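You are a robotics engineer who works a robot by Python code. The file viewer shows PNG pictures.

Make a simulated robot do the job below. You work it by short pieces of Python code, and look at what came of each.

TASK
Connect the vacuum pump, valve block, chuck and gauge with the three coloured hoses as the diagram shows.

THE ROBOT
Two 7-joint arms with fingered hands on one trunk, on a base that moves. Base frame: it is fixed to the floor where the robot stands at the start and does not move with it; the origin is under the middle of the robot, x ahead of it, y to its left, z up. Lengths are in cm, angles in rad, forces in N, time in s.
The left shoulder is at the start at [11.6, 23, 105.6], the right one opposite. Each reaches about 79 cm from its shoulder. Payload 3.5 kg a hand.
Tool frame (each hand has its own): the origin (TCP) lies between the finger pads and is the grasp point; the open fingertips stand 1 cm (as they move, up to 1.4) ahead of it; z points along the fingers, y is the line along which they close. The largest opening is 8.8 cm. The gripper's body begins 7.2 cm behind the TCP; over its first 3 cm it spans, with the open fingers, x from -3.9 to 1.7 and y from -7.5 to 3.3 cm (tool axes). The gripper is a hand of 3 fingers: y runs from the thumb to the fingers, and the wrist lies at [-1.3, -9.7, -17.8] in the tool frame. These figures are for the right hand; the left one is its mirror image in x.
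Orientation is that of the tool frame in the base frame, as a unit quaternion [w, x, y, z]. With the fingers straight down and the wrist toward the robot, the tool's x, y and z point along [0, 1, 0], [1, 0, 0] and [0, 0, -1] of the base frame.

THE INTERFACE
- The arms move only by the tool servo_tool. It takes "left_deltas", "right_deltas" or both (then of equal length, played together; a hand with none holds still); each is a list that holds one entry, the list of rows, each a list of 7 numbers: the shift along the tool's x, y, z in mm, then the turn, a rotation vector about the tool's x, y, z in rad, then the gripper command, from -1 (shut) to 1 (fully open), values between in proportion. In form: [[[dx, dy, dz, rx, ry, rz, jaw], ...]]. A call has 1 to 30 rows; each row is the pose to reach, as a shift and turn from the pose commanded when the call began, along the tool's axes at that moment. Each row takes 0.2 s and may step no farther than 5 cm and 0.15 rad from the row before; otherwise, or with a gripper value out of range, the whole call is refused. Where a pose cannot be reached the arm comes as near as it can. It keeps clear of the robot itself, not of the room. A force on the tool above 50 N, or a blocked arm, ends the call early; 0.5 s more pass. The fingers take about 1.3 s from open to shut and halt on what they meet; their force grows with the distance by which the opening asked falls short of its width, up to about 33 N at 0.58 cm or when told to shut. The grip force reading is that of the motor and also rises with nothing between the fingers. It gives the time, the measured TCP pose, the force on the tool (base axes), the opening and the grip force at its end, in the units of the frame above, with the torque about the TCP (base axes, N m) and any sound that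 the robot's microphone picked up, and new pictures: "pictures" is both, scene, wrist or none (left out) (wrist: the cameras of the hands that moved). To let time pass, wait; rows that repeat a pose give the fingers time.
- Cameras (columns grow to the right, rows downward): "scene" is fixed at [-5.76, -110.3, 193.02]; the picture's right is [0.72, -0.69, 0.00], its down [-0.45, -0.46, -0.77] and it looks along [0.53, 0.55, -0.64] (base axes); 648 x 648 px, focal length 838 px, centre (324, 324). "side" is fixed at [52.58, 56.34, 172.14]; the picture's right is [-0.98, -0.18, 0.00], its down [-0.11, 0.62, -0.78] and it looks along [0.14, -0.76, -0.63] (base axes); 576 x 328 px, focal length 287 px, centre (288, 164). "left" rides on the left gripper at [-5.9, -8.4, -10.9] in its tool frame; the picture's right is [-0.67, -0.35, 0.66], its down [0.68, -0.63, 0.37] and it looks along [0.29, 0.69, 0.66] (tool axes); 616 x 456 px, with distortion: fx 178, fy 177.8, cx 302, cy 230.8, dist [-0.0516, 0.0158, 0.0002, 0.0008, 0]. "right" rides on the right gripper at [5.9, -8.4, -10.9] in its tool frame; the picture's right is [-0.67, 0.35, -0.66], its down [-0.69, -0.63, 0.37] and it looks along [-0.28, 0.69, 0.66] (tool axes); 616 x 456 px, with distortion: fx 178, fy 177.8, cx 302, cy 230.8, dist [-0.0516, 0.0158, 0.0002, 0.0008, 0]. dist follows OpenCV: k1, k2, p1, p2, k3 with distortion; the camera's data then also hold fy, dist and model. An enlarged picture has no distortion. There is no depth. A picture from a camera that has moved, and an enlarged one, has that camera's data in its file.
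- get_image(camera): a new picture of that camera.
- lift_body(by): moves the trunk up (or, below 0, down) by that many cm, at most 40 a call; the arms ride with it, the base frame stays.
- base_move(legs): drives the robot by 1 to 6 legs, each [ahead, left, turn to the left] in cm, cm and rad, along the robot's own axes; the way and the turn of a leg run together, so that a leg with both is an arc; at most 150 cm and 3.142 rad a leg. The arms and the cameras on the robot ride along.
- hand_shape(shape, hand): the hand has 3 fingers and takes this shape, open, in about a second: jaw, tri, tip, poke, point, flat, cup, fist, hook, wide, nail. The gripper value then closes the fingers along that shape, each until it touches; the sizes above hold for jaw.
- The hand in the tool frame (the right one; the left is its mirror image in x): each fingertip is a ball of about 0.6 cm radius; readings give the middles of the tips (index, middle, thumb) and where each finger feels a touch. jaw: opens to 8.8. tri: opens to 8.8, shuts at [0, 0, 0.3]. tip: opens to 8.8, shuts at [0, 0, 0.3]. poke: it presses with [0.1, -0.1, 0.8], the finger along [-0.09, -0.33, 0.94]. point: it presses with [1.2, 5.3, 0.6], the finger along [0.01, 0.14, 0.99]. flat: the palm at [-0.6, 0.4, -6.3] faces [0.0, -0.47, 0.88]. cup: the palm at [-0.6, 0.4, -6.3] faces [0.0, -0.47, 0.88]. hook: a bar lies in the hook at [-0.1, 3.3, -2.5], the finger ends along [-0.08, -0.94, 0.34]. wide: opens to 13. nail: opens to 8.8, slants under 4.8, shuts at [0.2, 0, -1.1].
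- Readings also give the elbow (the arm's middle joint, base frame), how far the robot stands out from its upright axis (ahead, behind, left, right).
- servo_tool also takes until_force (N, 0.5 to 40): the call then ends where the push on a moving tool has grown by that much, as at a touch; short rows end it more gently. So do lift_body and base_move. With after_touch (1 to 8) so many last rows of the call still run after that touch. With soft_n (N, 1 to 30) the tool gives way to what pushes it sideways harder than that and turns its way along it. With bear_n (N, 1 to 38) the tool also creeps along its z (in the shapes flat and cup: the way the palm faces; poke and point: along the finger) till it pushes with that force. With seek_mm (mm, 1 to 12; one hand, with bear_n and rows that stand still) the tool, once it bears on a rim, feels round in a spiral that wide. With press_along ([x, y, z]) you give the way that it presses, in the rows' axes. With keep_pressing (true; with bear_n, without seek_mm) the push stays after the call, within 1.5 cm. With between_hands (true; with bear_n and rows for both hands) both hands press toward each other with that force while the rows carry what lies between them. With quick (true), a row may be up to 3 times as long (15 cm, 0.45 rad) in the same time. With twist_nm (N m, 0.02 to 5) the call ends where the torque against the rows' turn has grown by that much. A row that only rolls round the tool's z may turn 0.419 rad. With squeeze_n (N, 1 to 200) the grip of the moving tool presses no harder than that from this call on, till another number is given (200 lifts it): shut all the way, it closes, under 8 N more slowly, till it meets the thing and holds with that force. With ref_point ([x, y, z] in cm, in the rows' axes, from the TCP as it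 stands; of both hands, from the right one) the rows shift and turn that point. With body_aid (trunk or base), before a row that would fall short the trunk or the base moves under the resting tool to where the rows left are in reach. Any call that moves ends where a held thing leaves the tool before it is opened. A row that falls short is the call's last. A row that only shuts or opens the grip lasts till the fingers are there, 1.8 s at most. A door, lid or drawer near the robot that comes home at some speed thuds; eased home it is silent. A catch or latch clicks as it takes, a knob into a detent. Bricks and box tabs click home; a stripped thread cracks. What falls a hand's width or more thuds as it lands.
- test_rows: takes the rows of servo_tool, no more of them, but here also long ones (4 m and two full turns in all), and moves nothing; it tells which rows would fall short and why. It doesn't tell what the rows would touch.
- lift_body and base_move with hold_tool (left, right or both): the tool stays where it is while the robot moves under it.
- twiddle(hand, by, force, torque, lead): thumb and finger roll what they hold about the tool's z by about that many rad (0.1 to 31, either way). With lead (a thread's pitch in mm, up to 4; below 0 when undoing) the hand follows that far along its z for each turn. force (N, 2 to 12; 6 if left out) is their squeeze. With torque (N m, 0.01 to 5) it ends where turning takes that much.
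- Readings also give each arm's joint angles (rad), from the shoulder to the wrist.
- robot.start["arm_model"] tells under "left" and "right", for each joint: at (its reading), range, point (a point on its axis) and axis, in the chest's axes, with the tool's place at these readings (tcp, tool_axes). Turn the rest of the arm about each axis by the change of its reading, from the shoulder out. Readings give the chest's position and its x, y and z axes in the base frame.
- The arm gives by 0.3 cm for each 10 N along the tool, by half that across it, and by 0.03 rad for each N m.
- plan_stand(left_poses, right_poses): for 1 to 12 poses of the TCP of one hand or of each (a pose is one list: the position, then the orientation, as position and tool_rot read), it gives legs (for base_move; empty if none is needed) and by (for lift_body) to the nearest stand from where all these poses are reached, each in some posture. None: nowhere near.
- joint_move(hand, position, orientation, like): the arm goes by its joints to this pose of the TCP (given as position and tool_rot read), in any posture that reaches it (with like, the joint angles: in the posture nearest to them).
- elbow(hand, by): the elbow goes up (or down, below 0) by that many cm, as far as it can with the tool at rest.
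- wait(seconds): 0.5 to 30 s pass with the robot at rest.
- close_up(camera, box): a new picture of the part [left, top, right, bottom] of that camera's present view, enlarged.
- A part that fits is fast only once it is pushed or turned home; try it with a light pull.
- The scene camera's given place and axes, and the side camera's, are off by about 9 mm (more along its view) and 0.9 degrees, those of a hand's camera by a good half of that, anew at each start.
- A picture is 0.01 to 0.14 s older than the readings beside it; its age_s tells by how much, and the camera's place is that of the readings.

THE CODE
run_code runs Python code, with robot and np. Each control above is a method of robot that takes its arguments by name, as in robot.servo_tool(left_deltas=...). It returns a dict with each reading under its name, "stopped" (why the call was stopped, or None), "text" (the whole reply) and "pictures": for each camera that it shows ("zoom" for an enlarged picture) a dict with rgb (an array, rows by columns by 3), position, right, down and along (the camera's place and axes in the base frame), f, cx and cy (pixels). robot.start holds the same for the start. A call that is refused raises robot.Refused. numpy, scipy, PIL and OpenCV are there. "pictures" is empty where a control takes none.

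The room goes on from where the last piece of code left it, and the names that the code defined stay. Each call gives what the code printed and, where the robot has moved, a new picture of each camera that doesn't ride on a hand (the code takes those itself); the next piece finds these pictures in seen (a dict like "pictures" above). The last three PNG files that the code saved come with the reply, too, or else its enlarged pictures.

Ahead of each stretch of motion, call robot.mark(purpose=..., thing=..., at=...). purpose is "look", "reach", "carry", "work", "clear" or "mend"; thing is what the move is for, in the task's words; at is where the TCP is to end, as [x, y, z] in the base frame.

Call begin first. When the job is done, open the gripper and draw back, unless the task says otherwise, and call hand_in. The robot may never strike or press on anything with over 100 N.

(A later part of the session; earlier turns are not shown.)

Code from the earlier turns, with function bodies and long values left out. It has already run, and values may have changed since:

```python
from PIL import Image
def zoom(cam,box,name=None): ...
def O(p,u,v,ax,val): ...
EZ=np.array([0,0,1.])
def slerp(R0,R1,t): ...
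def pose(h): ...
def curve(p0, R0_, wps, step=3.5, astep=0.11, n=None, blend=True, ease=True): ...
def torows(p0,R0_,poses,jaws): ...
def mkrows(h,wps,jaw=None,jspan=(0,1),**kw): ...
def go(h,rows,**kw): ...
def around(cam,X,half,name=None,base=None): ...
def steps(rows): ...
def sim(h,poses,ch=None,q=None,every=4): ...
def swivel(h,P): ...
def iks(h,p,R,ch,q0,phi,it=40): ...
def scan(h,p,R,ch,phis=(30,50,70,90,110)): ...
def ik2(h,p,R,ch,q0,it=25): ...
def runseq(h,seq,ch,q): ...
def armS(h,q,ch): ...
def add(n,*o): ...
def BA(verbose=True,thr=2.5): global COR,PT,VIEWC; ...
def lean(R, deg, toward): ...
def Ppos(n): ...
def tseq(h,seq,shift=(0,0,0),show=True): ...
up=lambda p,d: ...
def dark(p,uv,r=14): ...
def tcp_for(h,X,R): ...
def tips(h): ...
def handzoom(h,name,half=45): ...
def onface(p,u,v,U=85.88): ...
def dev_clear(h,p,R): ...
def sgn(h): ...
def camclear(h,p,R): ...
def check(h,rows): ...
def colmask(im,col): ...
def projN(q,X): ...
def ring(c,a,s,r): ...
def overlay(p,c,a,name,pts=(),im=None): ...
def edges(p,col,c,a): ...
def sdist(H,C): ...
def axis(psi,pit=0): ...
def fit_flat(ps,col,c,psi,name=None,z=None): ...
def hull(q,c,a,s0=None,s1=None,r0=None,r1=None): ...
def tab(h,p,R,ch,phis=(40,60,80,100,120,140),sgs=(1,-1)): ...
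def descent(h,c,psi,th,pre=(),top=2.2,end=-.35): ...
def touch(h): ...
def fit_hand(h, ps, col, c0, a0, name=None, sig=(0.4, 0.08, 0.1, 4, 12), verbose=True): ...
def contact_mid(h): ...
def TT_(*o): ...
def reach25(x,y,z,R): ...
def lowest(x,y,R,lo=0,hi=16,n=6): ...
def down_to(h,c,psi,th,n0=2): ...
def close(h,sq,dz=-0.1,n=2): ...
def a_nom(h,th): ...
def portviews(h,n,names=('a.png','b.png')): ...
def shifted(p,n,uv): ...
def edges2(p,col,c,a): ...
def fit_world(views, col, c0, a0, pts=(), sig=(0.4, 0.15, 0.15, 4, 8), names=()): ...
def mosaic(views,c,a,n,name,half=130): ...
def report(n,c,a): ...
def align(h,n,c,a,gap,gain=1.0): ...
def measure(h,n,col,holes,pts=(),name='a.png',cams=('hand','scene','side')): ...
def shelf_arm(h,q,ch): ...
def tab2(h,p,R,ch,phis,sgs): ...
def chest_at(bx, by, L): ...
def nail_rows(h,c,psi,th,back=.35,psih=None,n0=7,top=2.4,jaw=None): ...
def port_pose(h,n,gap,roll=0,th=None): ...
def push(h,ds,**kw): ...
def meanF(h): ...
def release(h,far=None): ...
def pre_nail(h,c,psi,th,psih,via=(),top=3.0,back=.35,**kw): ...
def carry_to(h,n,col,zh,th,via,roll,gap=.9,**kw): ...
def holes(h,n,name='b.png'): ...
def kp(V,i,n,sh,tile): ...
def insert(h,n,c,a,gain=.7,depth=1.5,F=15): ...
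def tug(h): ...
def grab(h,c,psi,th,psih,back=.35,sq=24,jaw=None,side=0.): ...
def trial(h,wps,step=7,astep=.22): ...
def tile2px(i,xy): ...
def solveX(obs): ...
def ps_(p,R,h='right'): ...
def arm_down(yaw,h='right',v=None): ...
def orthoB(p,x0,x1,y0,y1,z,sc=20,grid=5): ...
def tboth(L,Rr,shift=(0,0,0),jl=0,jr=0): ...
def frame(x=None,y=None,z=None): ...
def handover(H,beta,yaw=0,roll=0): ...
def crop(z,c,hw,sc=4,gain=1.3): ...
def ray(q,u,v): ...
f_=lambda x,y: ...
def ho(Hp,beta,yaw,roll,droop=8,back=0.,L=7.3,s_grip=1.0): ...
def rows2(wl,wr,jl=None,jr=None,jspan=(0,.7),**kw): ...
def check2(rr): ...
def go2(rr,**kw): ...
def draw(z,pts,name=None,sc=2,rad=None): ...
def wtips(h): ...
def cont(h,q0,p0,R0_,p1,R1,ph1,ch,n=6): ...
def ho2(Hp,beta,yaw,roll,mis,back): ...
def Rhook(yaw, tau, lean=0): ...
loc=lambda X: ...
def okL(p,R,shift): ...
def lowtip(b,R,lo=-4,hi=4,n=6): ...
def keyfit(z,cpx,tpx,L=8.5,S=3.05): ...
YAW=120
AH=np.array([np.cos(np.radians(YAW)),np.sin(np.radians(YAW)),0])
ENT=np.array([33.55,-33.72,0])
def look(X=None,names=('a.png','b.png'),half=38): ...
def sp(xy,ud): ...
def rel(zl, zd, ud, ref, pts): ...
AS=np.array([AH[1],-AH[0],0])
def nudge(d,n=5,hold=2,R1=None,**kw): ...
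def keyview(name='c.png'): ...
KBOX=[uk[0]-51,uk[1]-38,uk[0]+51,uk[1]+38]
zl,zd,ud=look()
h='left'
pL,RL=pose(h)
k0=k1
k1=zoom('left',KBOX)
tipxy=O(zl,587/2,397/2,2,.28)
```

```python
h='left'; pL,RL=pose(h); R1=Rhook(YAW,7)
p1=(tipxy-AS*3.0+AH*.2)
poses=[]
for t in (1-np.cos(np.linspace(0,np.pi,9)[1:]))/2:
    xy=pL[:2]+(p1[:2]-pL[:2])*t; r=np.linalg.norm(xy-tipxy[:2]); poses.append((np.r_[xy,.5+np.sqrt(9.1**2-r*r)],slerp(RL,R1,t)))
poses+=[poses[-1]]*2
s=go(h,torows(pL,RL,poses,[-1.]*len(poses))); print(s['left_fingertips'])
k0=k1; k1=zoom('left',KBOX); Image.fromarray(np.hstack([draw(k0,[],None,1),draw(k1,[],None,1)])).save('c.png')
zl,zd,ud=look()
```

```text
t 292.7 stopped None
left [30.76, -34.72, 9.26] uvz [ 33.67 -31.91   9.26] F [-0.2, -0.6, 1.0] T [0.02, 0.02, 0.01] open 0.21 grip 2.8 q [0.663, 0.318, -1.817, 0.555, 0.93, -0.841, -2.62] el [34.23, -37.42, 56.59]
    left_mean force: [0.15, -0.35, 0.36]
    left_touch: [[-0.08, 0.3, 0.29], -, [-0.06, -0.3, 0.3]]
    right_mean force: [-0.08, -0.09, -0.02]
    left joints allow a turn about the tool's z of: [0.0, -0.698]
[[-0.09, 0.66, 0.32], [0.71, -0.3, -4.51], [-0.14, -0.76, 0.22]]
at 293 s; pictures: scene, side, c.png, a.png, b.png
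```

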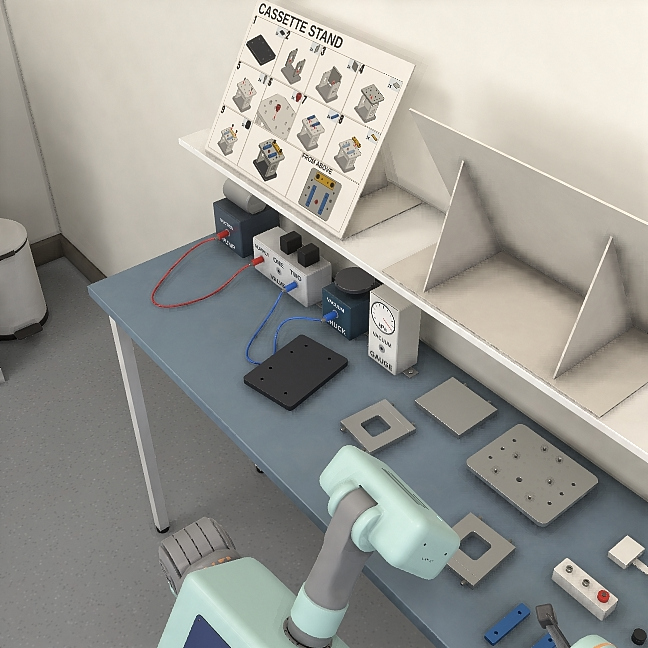

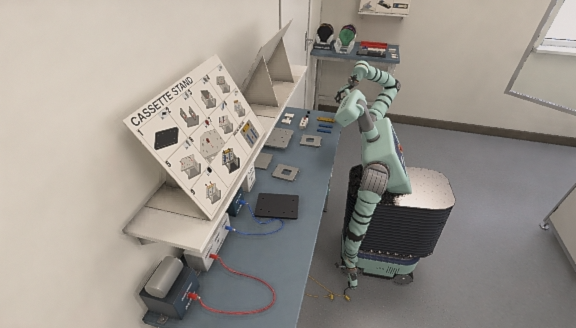

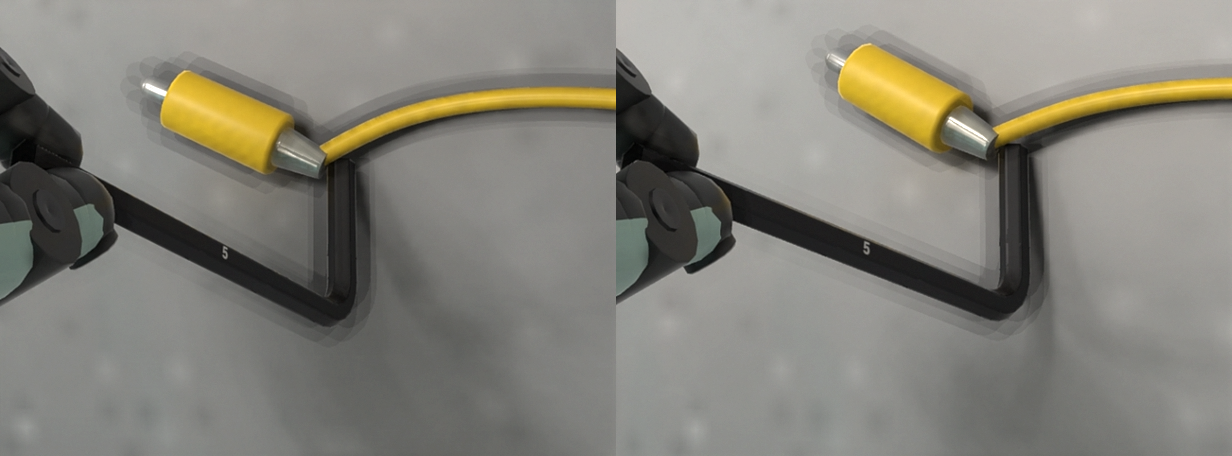

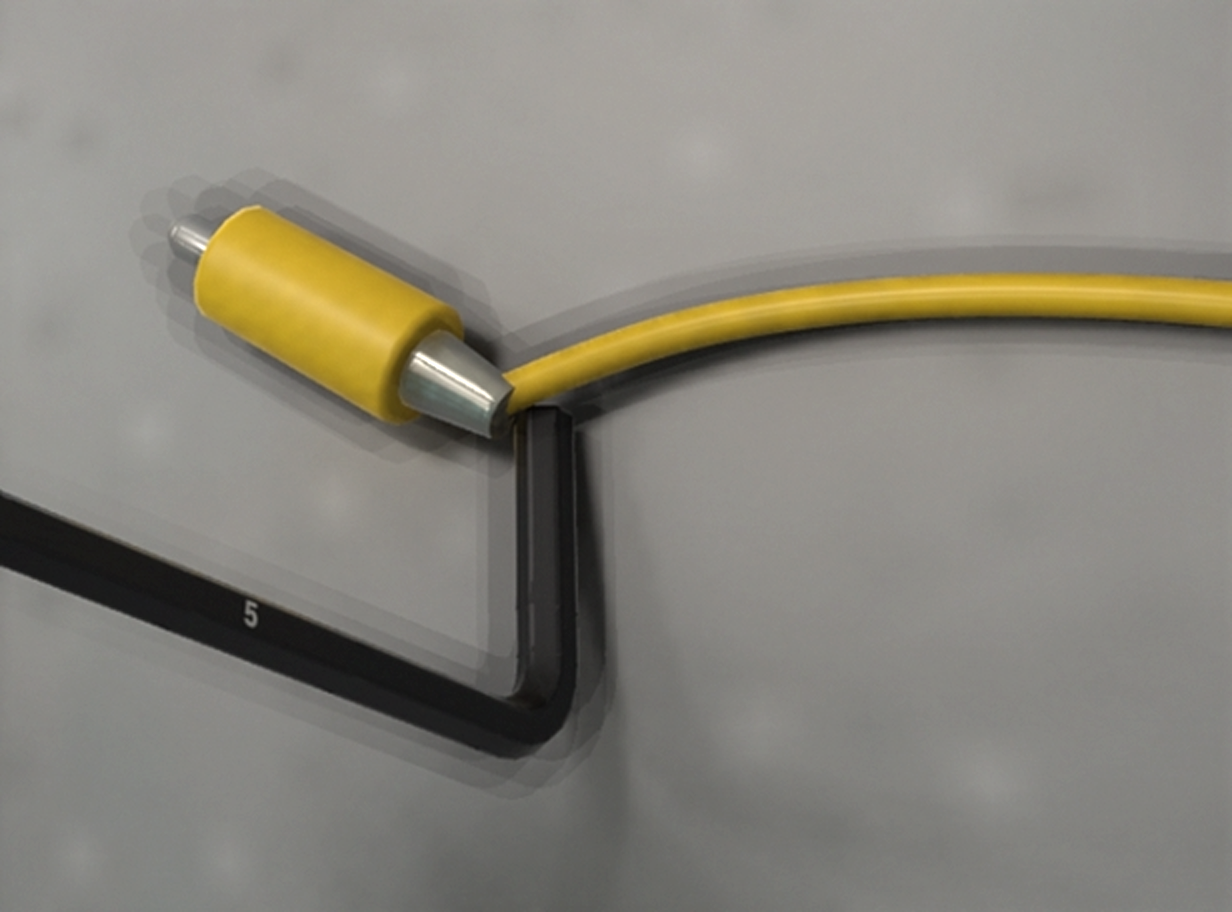

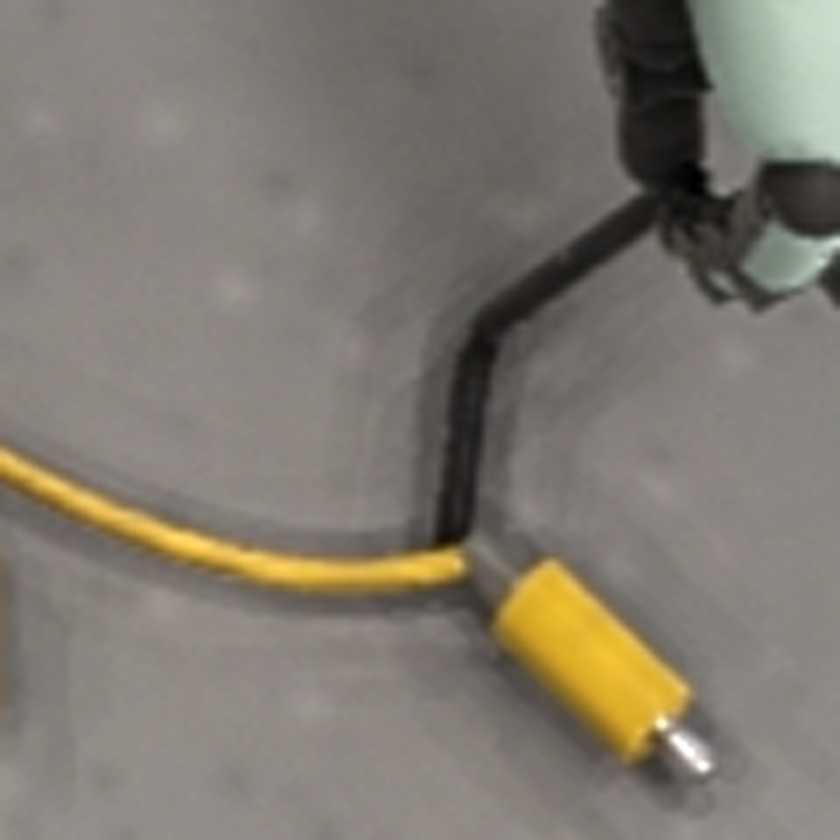

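```python
Xr,Tp,C=rel(zl,zd,ud,((503,412),(470,547),.7),[((545,412),(452,555)),((540,722),(485,333))])
s=nudge(AH*1.8+AS*.5-EZ*.12,n=6)
k0=k1; k1=zoom('left',KBOX); Image.fromarray(np.hstack([draw(k0,[],None,1),draw(k1,[],None,1)])).save('c.png')
zl,zd,ud=look(ENT+AH*2+EZ*.7)
```

```text
[ 32.8  -33.12   0.34] [0.04 0.04]
[ 32.53 -36.18   1.13] [0.08 0.08]
ref [ 32.54 -33.12   0.7 ] [ 2.5 -0.8]
t 294.4 stopped None
left [30.29, -32.97, 8.97] uvz [ 33.05 -30.2    8.97] F [-0.6, 0.1, 2.9] T [0.0, -0.01, -0.01] open 0.21 grip 2.9 q [0.646, 0.332, -1.819, 0.52, 0.922, -0.789, -2.656] el [33.97, -36.45, 56.55]
    left_mean force: [-0.73, 0.14, 1.12]
    left_touch: [[-0.03, 0.28, 0.23], -, [-0.09, -0.27, 0.41]]
    right_mean force: [-0.34, -0.06, 0.45]
    left joints allow a turn about the tool's z of: [0.873, -0.524]
moved [-0.47  1.75 -0.29] [[-0.09, 0.66, 0.32], [0.71, -0.3, -4.51], [-0.14, -0.76, 0.22]]
at 294 s; pictures: scene, side, c.png, a.png, b.png
```

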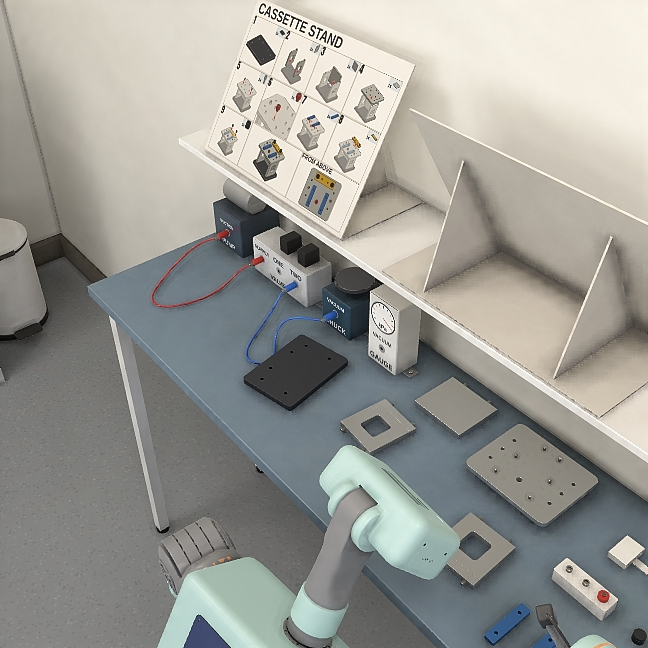

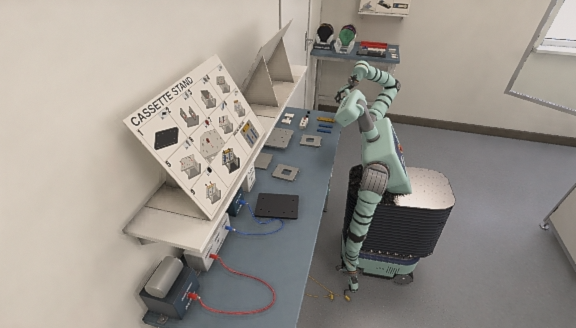

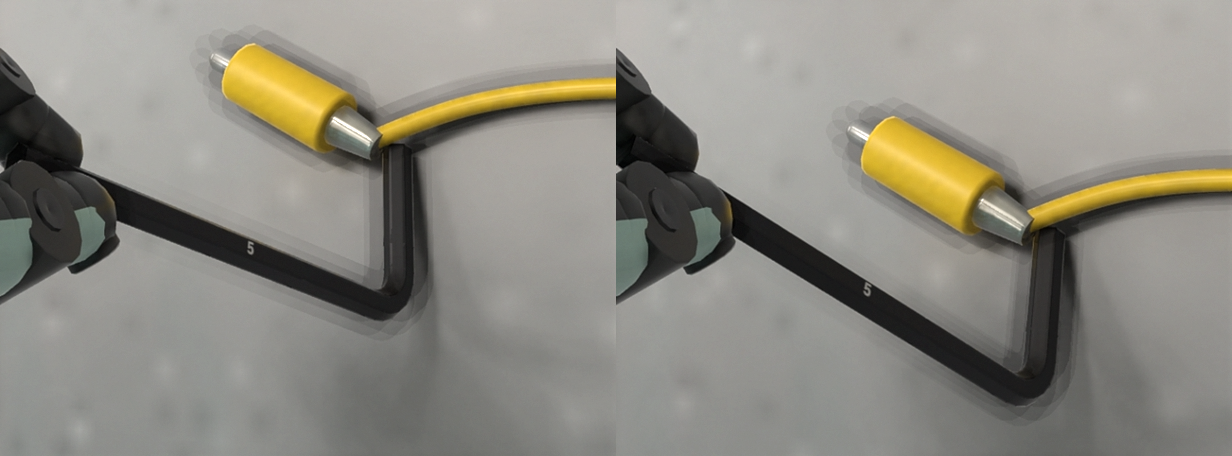

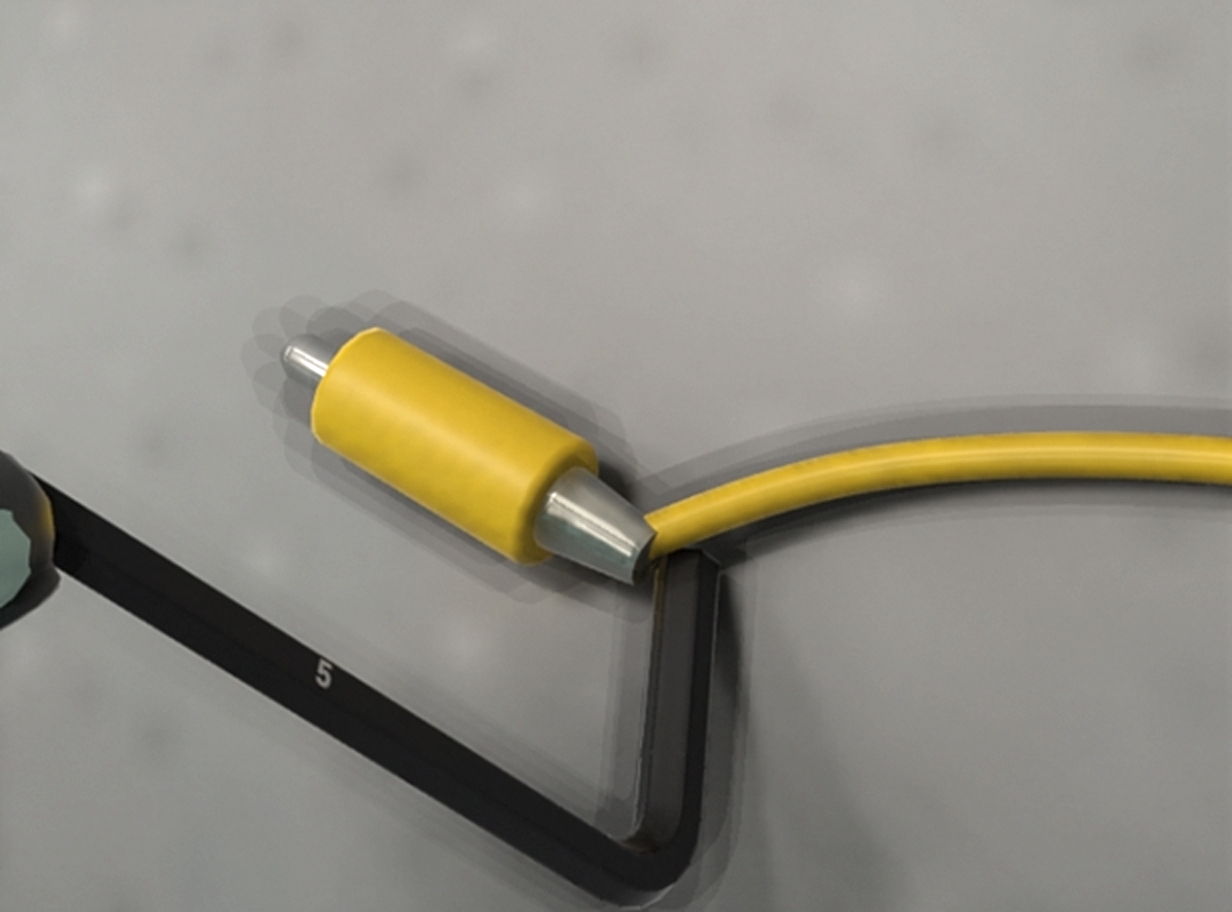

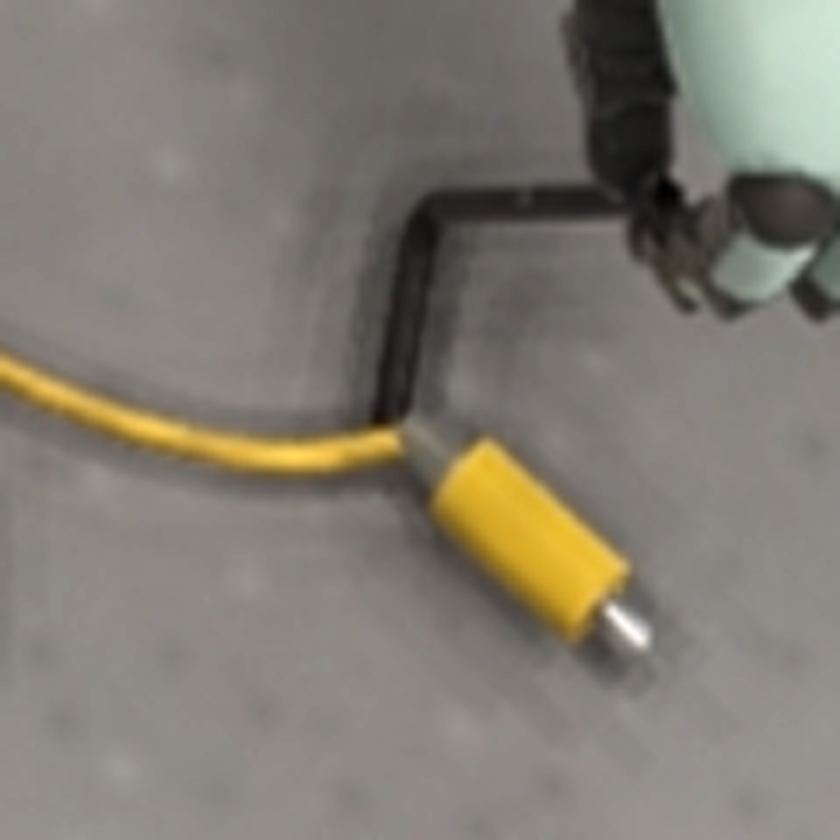

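```python
s=nudge(AH*.8+EZ*.15,n=5)
k0=k1; k1=zoom('left',KBOX); Image.fromarray(np.hstack([draw(k0,[],None,1),draw(k1,[],None,1)])).save('c.png')
zl,zd,ud=look(ENT+AH*2+EZ*.7)
```

```text
t 295.9 stopped None
left [29.82, -32.12, 9.11] uvz [ 32.51 -29.4    9.11] F [0.5, 0.2, -0.6] T [0.02, 0.0, -0.02] open 0.2 grip 3.1 q [0.641, 0.353, -1.822, 0.548, 0.906, -0.787, -2.637] el [33.72, -35.71, 56.73]
    left_mean force: [0.29, -0.26, -0.3]
    left_touch: [[-0.04, 0.28, 0.23], -, [-0.11, -0.28, 0.22]]
    right_mean force: [0.12, -0.14, -0.27]
    left joints allow a turn about the tool's z of: [0.873, -0.524]
moved [-0.47  0.85  0.14] [[-0.09, 0.66, 0.32], [0.71, -0.3, -4.51], [-0.14, -0.76, 0.22]]
at 296 s; pictures: scene, side, c.png, a.png, b.png
```

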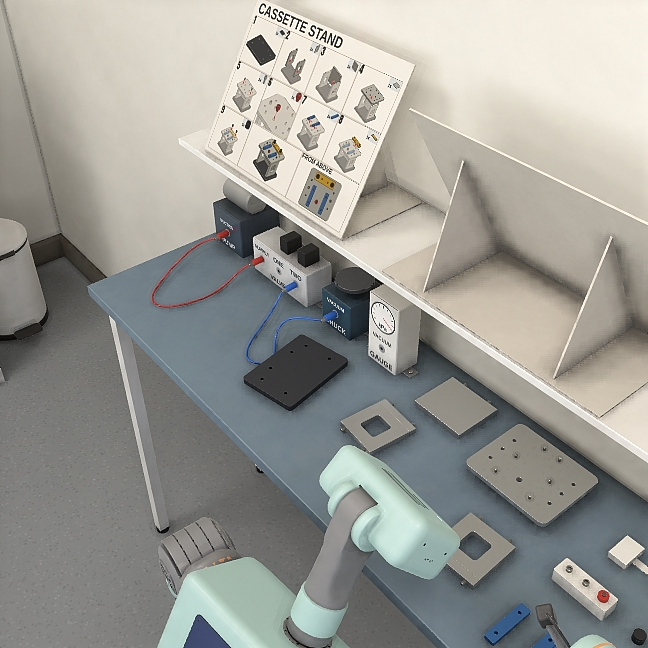

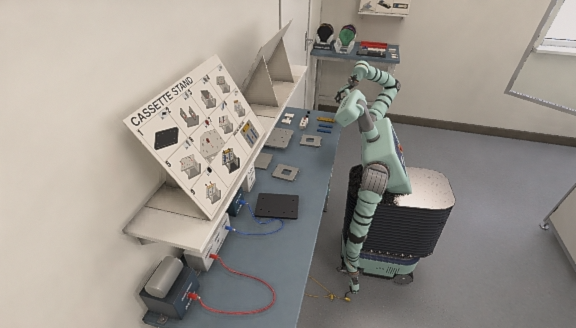

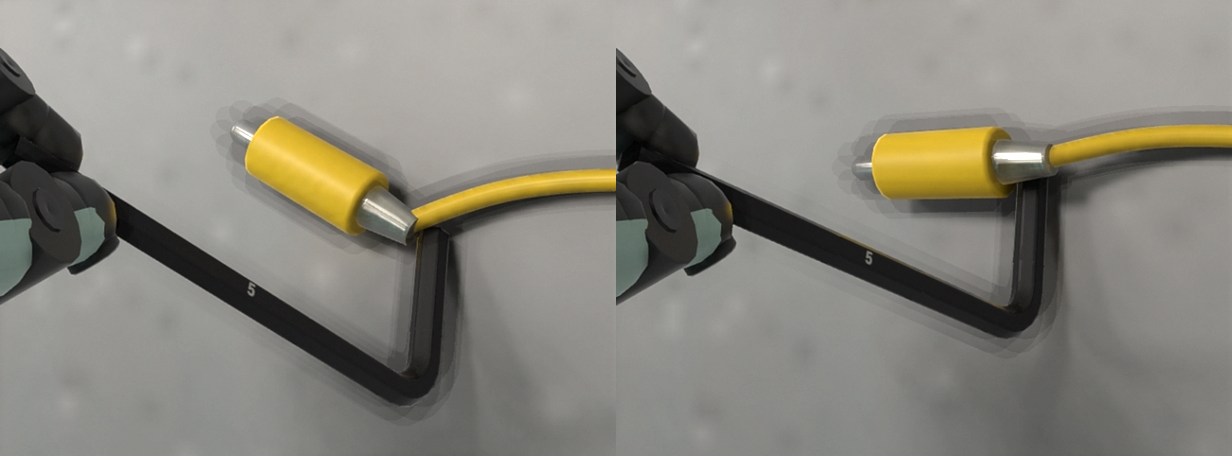

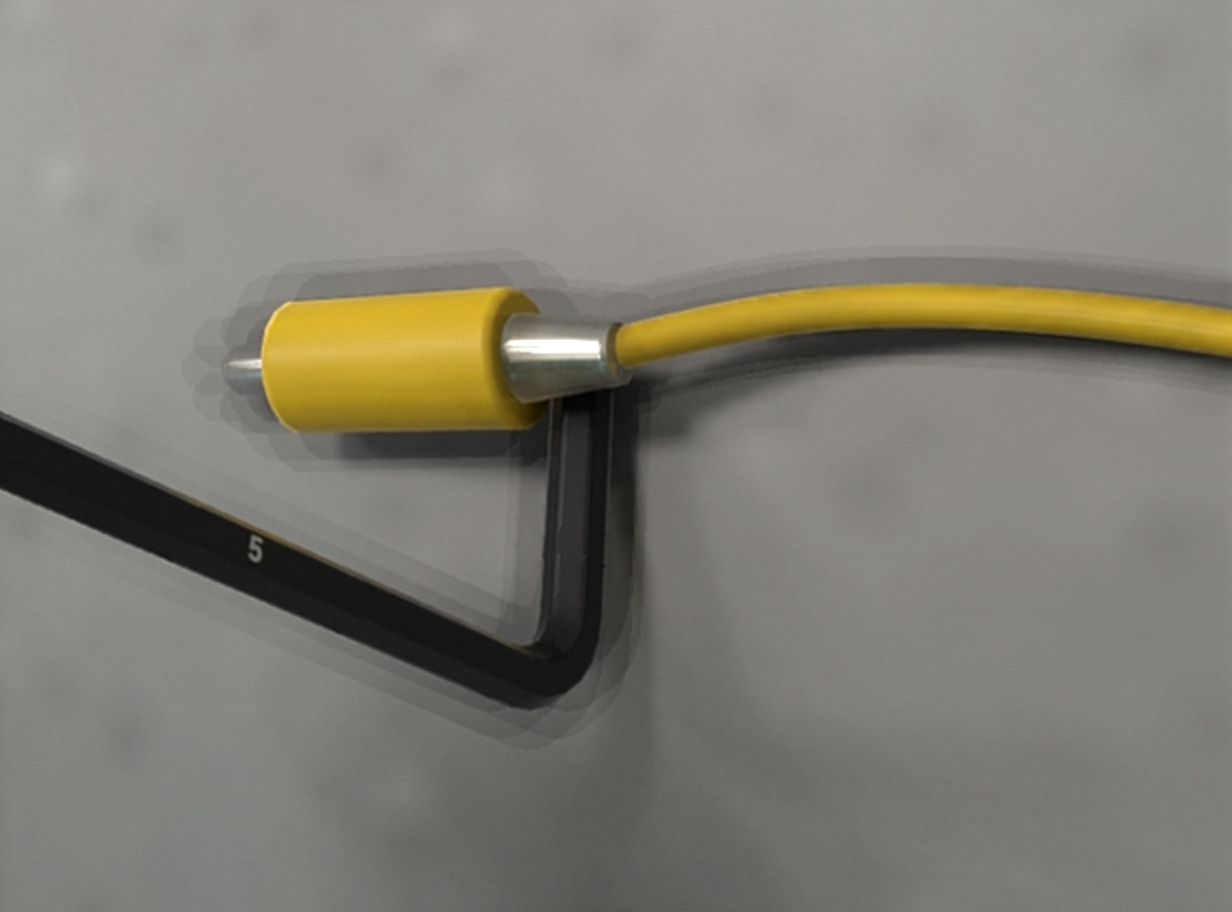

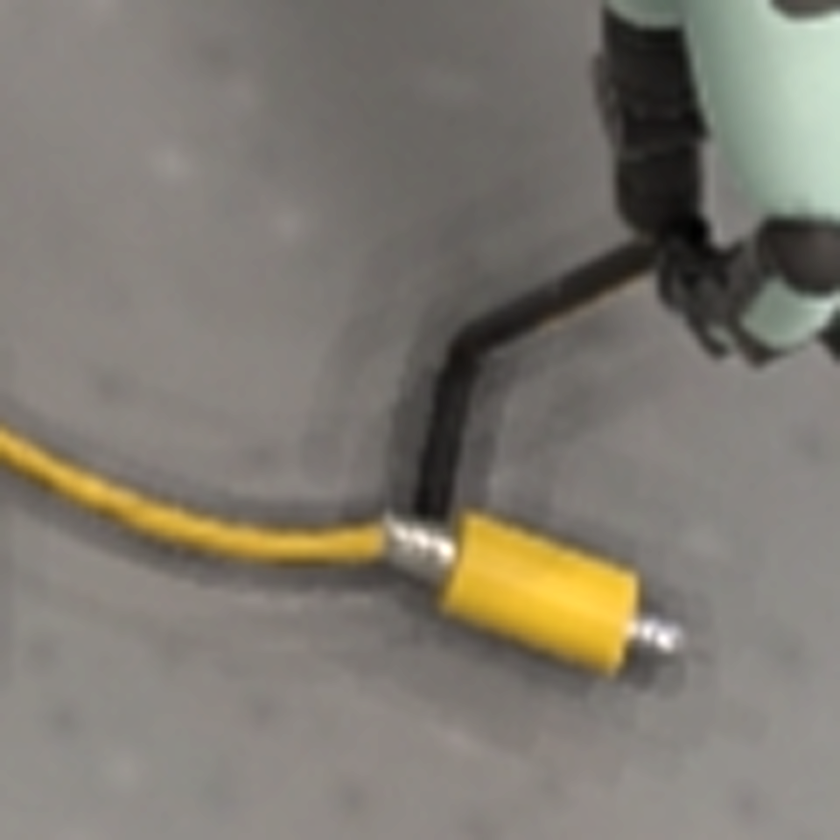

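```python
s=nudge(AH*1.6+AS*1.0+EZ*.08,n=6)
k0=k1; k1=zoom('left',KBOX); Image.fromarray(np.hstack([draw(k0,[],None,1),draw(k1,[],None,1)])).save('c.png')
zl,zd,ud=look(ENT+AH*3+AS*.5+EZ*.7)
```

```text
t 297.6 stopped None
left [29.79, -30.16, 9.18] uvz [ 32.31 -27.45   9.18] F [0.2, -0.2, -0.3] T [0.0, 0.02, -0.02] open 0.2 grip 3.0 q [0.634, 0.38, -1.82, 0.532, 0.908, -0.742, -2.679] el [33.6, -35.15, 56.84]
    left_mean force: [0.2, -0.12, -0.03]
    left_touch: [[-0.05, 0.25, 0.16], -, [-0.13, -0.22, 0.27]]
    right_mean force: [-0.47, 0.01, 0.11]
    left joints allow a turn about the tool's z of: [0.873, -0.349]
moved [-0.03  1.96  0.07] [[-0.09, 0.66, 0.32], [0.71, -0.3, -4.51], [-0.14, -0.76, 0.22]]
at 298 s; pictures: scene, side, c.png, a.png, b.png
```

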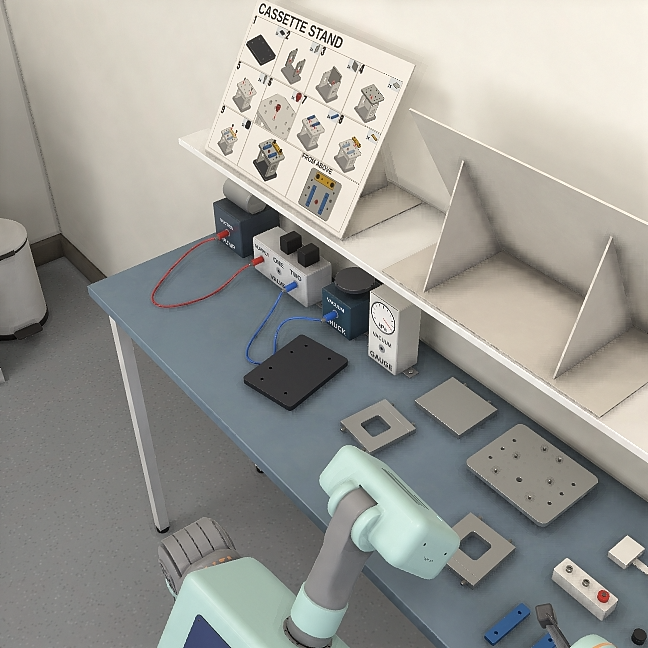

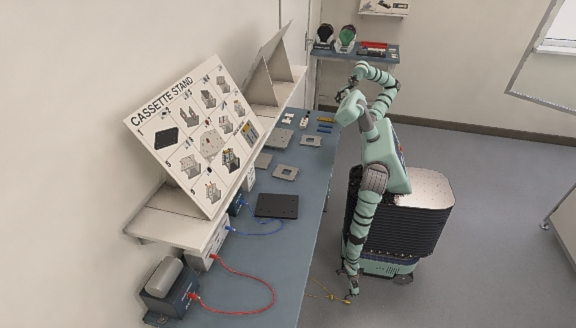

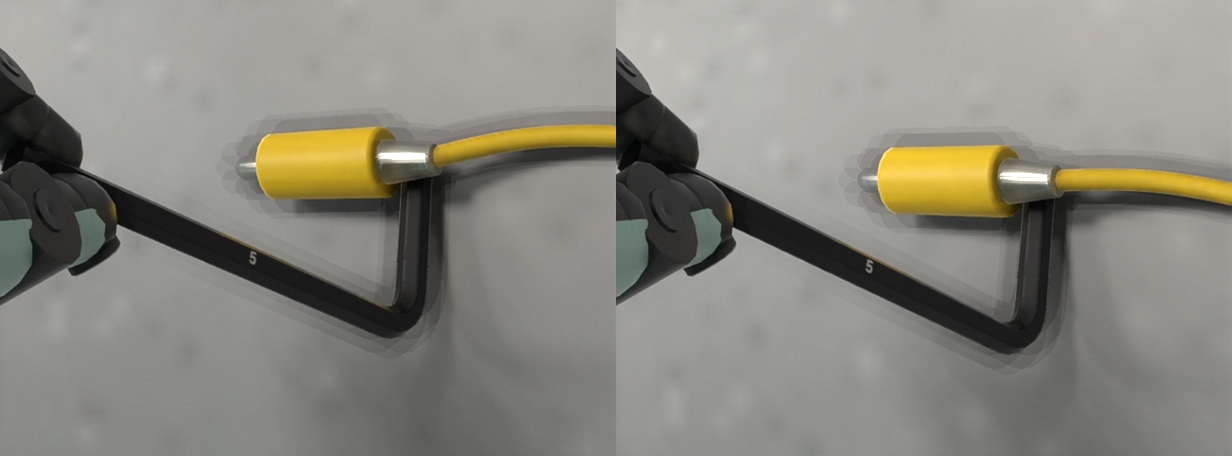

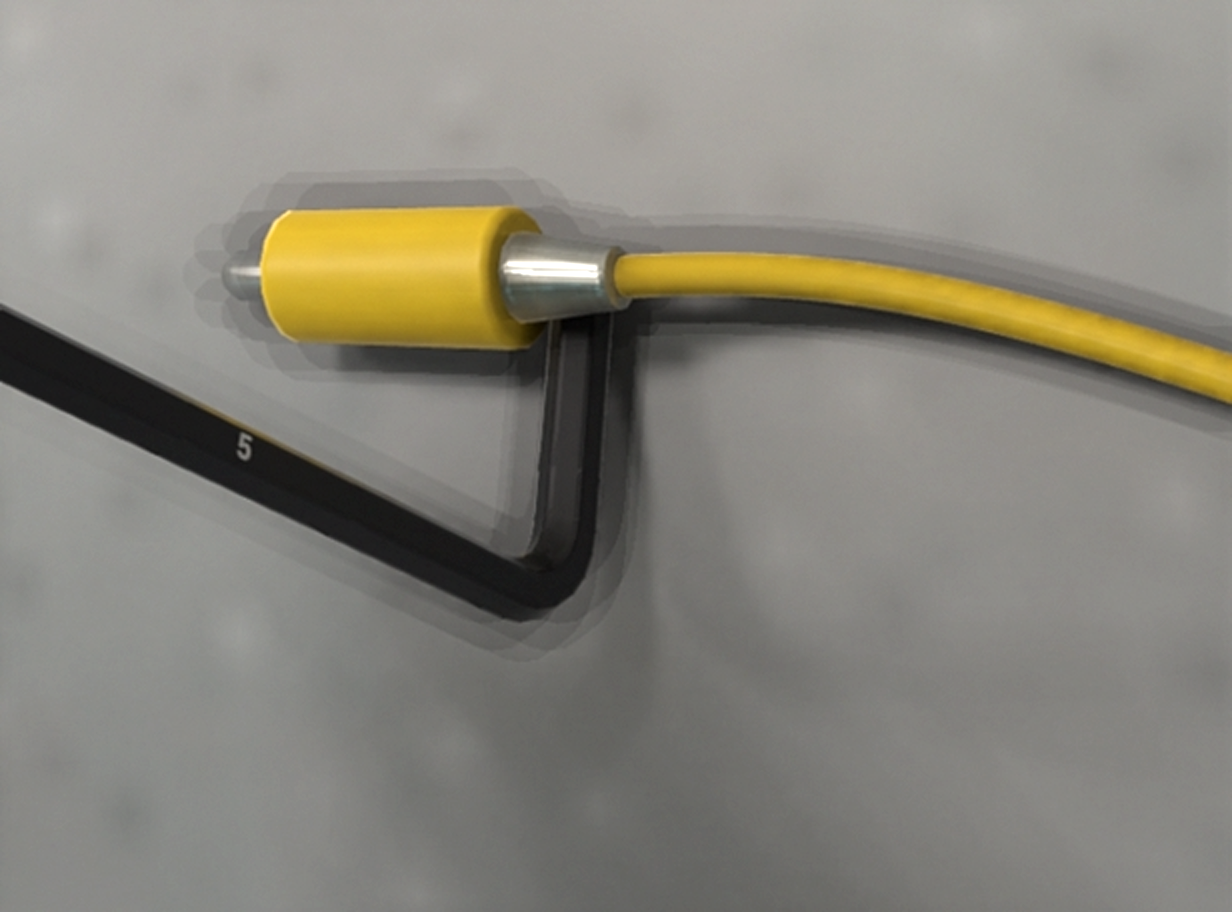

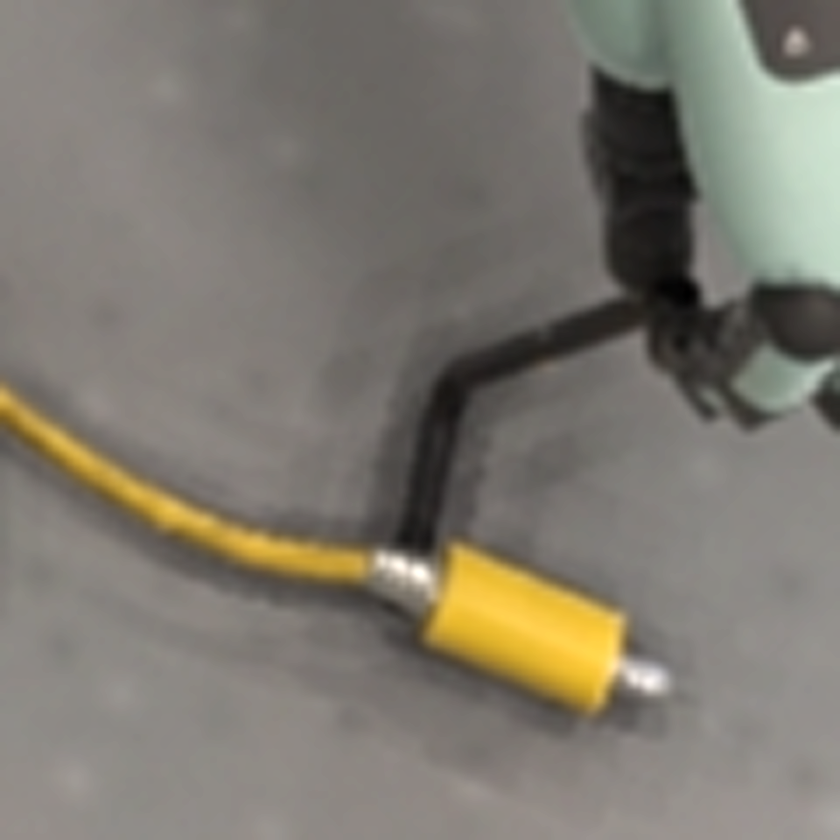

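```python
h='left'; pL,RL=pose(h)
R1=Rhook(YAW,3); d1=np.array([3.0,1.3,.42])
print(check(h,torows(pL,RL,[(pL+d1,R1),(pL+np.array([6,2.4,.85]),Rhook(YAW,0))],[-1,-1]))[:200])
s=nudge(d1,n=9,R1=R1)
k0=k1; k1=zoom('left',KBOX); Image.fromarray(np.hstack([draw(k0,[],None,1),draw(k1,[],None,1)])).save('c.png')
zl,zd,ud=look(np.array([34.5,-29.5,.7]))
```

```text
every row is in reach
t 299.9 stopped None
left [32.85, -28.96, 9.5] uvz [ 35.25 -25.99   9.5 ] F [0.9, 0.1, -0.3] T [0.01, 0.01, 0.02] open 0.14 grip 3.0 q [0.67, 0.346, -1.759, 0.428, 1.045, -0.819, -2.843] el [35.07, -36.52, 56.65]
    left_mean force: [0.27, 0.18, -0.55]
    left_touch: [[-0.12, 0.29, 0.36], -, [-0.11, -0.38, 0.34]]
    right_mean force: [-0.59, 0.12, -0.1]
    left joints allow a turn about the tool's z of: [1.047, -0.175]
moved [3.06 1.2  0.32] [[-0.09, 0.66, 0.32], [0.71, -0.3, -4.51], [0.03, -0.66, 0.24]]
at 300 s; pictures: scene, side, c.png, a.png, b.png
```

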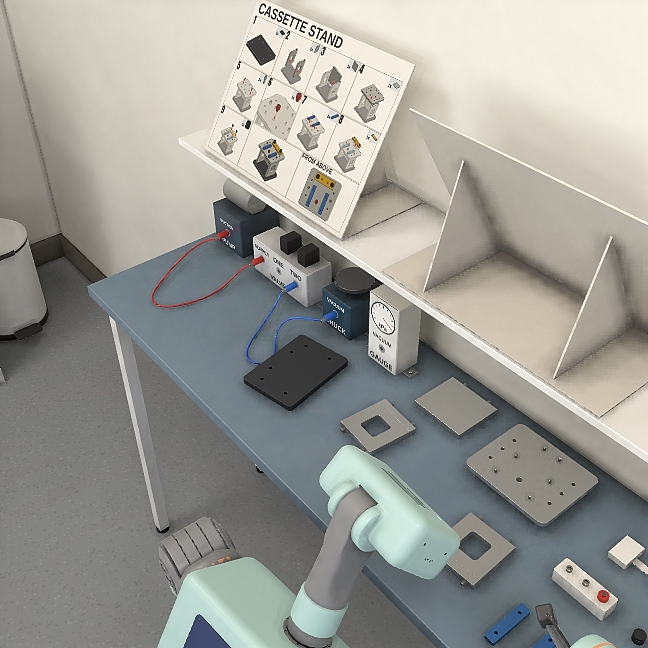

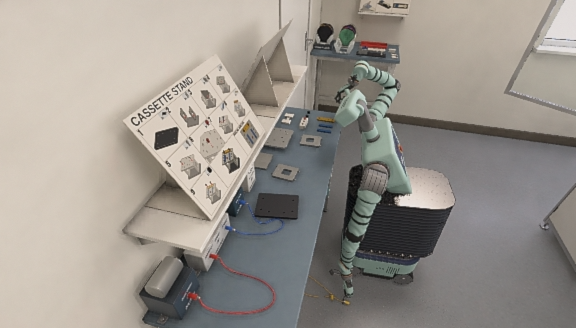

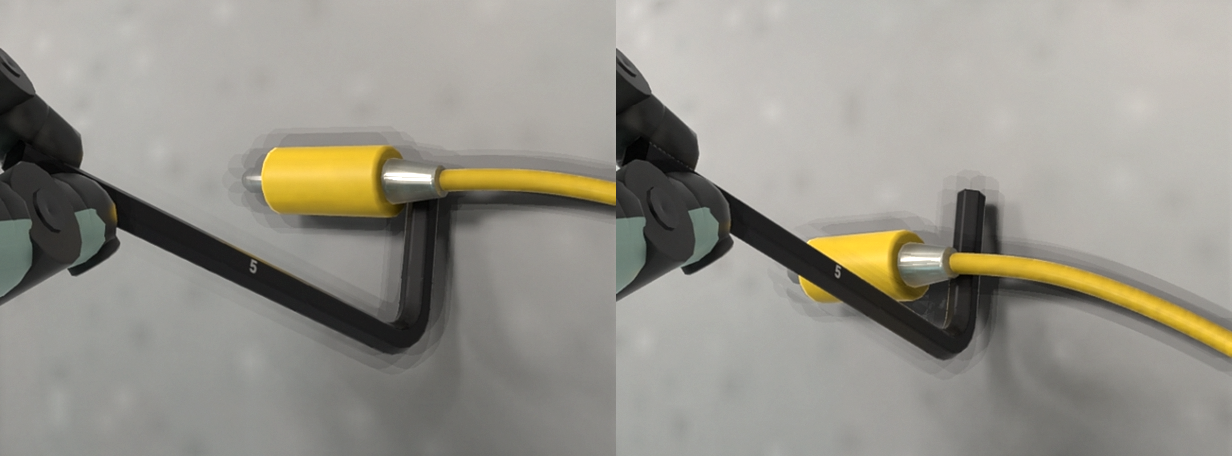

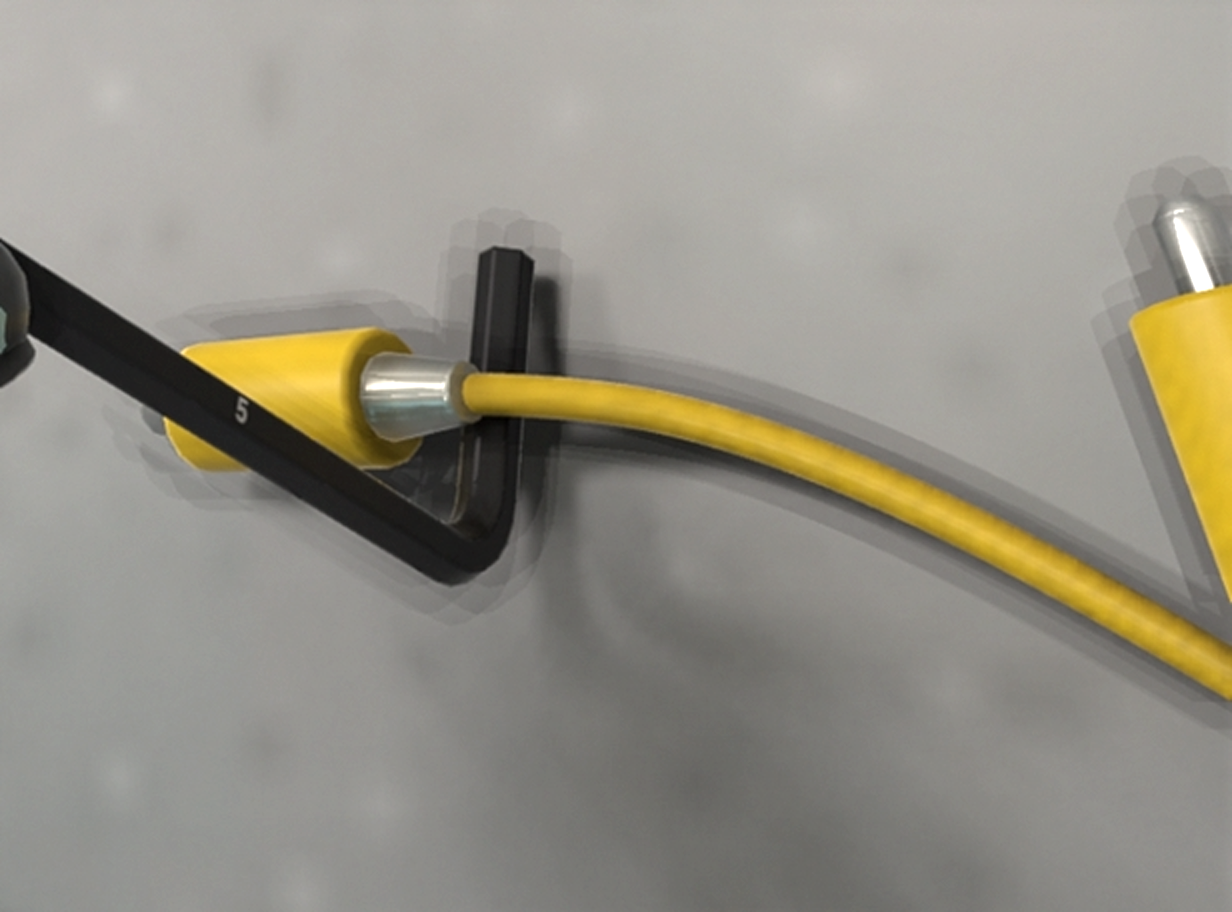

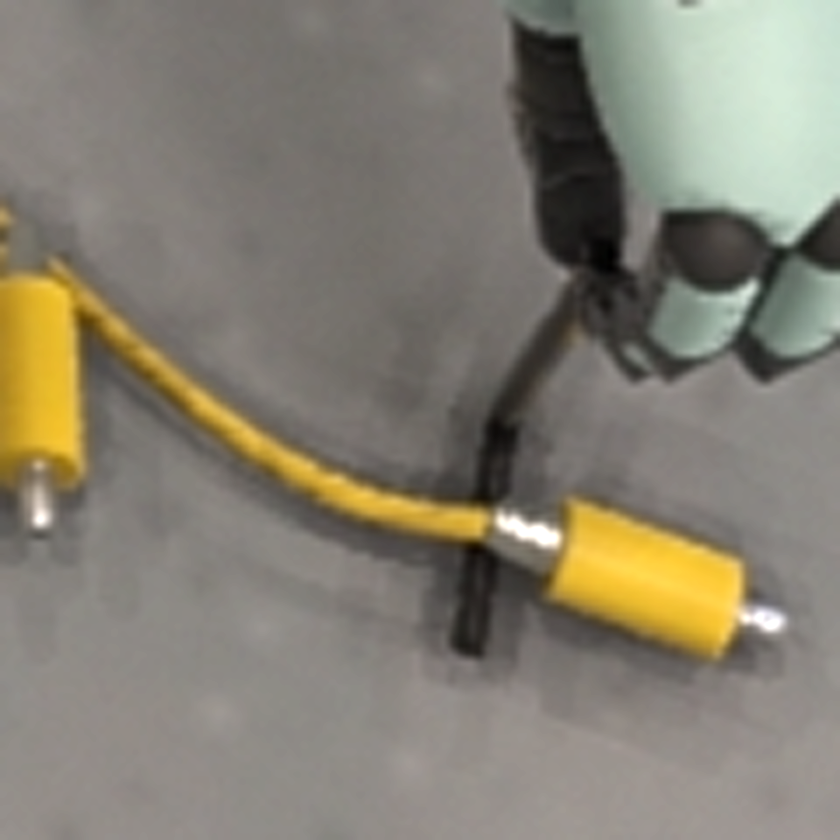

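```python
h='left'; pL,RL=pose(h)
for yaw in (120,130):
    wps=[(np.array([35.5,-29.8,11.0]),Rhook((YAW+yaw)/2,-2)),(np.array([38.5,-31,13.8]),Rhook(yaw,-8)),(np.array([44,-33.5,16.6]),Rhook(yaw,-12)),(np.array([50,-37,19.8]),Rhook(yaw,-14)),(np.array([55,-40,23.5]),Rhook(yaw,-15))]
    poses,_=curve(pL,RL,wps,step=1.5,astep=.05,ease=False); print(yaw,len(poses),check(h,torows(pL,RL,poses,[-1]*len(poses)))[:260])
zW=around('left',np.array([45,-33,0.]),110,'a.png')
```

```text
120 20 every row is in reach
130 20 every row is in reach
at 300 s; pictures: scene, side, a.png
```

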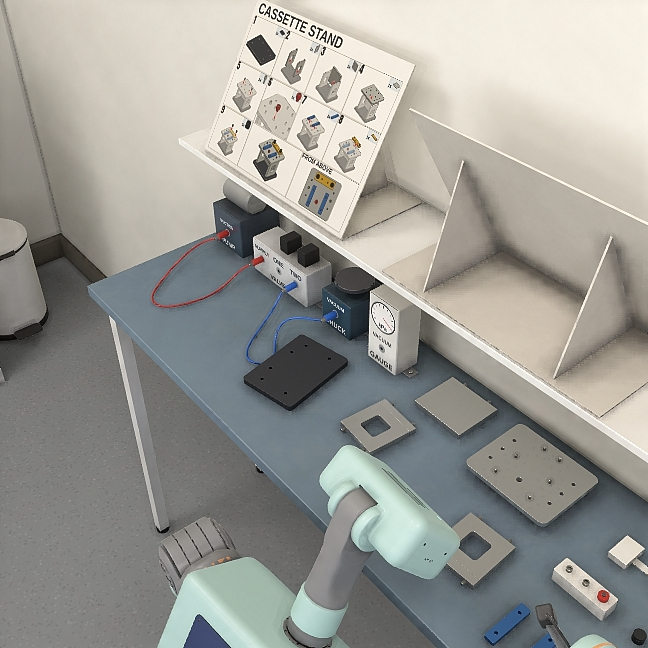

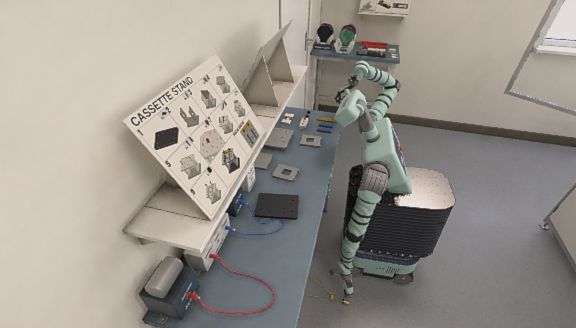

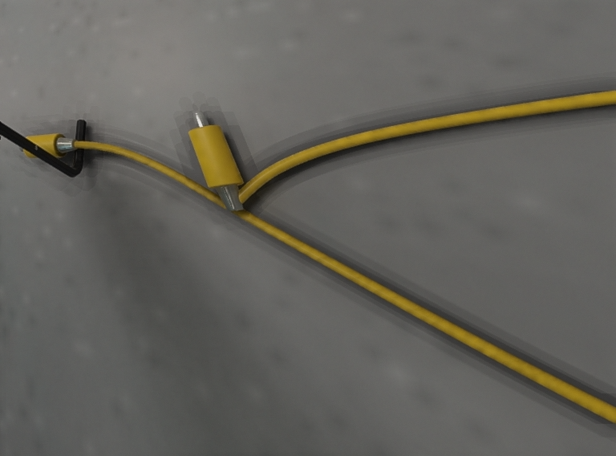

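```python
def slide(wps,step=.7,astep=.02,hold=2):
    rows,poses=mkrows('left',wps,step=step,astep=astep); rows+= [rows[-1]]*hold; t=check('left',rows)
    if 'every row' not in t: print(t); return None
    return go('left',rows)
def view2(half=70):
    p,R=pose('left'); X=p+R[:,2]*9
    k=zoom('left',KBOX); zw=around('left',X+np.array([2,0,-3]),half+40); zd=around('side',X-EZ*3,28)
    Image.fromarray(np.hstack([draw(k,[],None,1),draw(zw,[],None,1)])).save('a.png'); draw(zd,[],'b.png',2); return k,zw,zd
robot.mark(purpose='mend',thing='yellow hose (slide the hook along it and lift)',at=[55,-40,23.5])
s=slide([(np.array([36.2,-29.0,11.2]),Rhook(122,-2))])
k,zw,zd=view2()
```

```text
t 302.1 stopped None
left [36.26, -28.81, 11.36] uvz [ 38.63 -25.54  11.36] F [-0.6, 0.1, -0.9] T [-0.01, 0.01, 0.0] open 0.11 grip 3.0 q [0.744, 0.412, -1.707, 0.565, 1.131, -1.028, -2.789] el [37.58, -35.04, 57.5]
    left_mean force: [-0.21, 0.23, -0.11]
    left_touch: [[-0.09, 0.29, 0.29], -, [-0.13, -0.24, 0.29]]
    right_mean force: [-0.09, 0.39, 0.09]
    left joints allow a turn about the tool's z of: [2.269, -0.524]
at 302 s; pictures: scene, side, a.png, b.png
```

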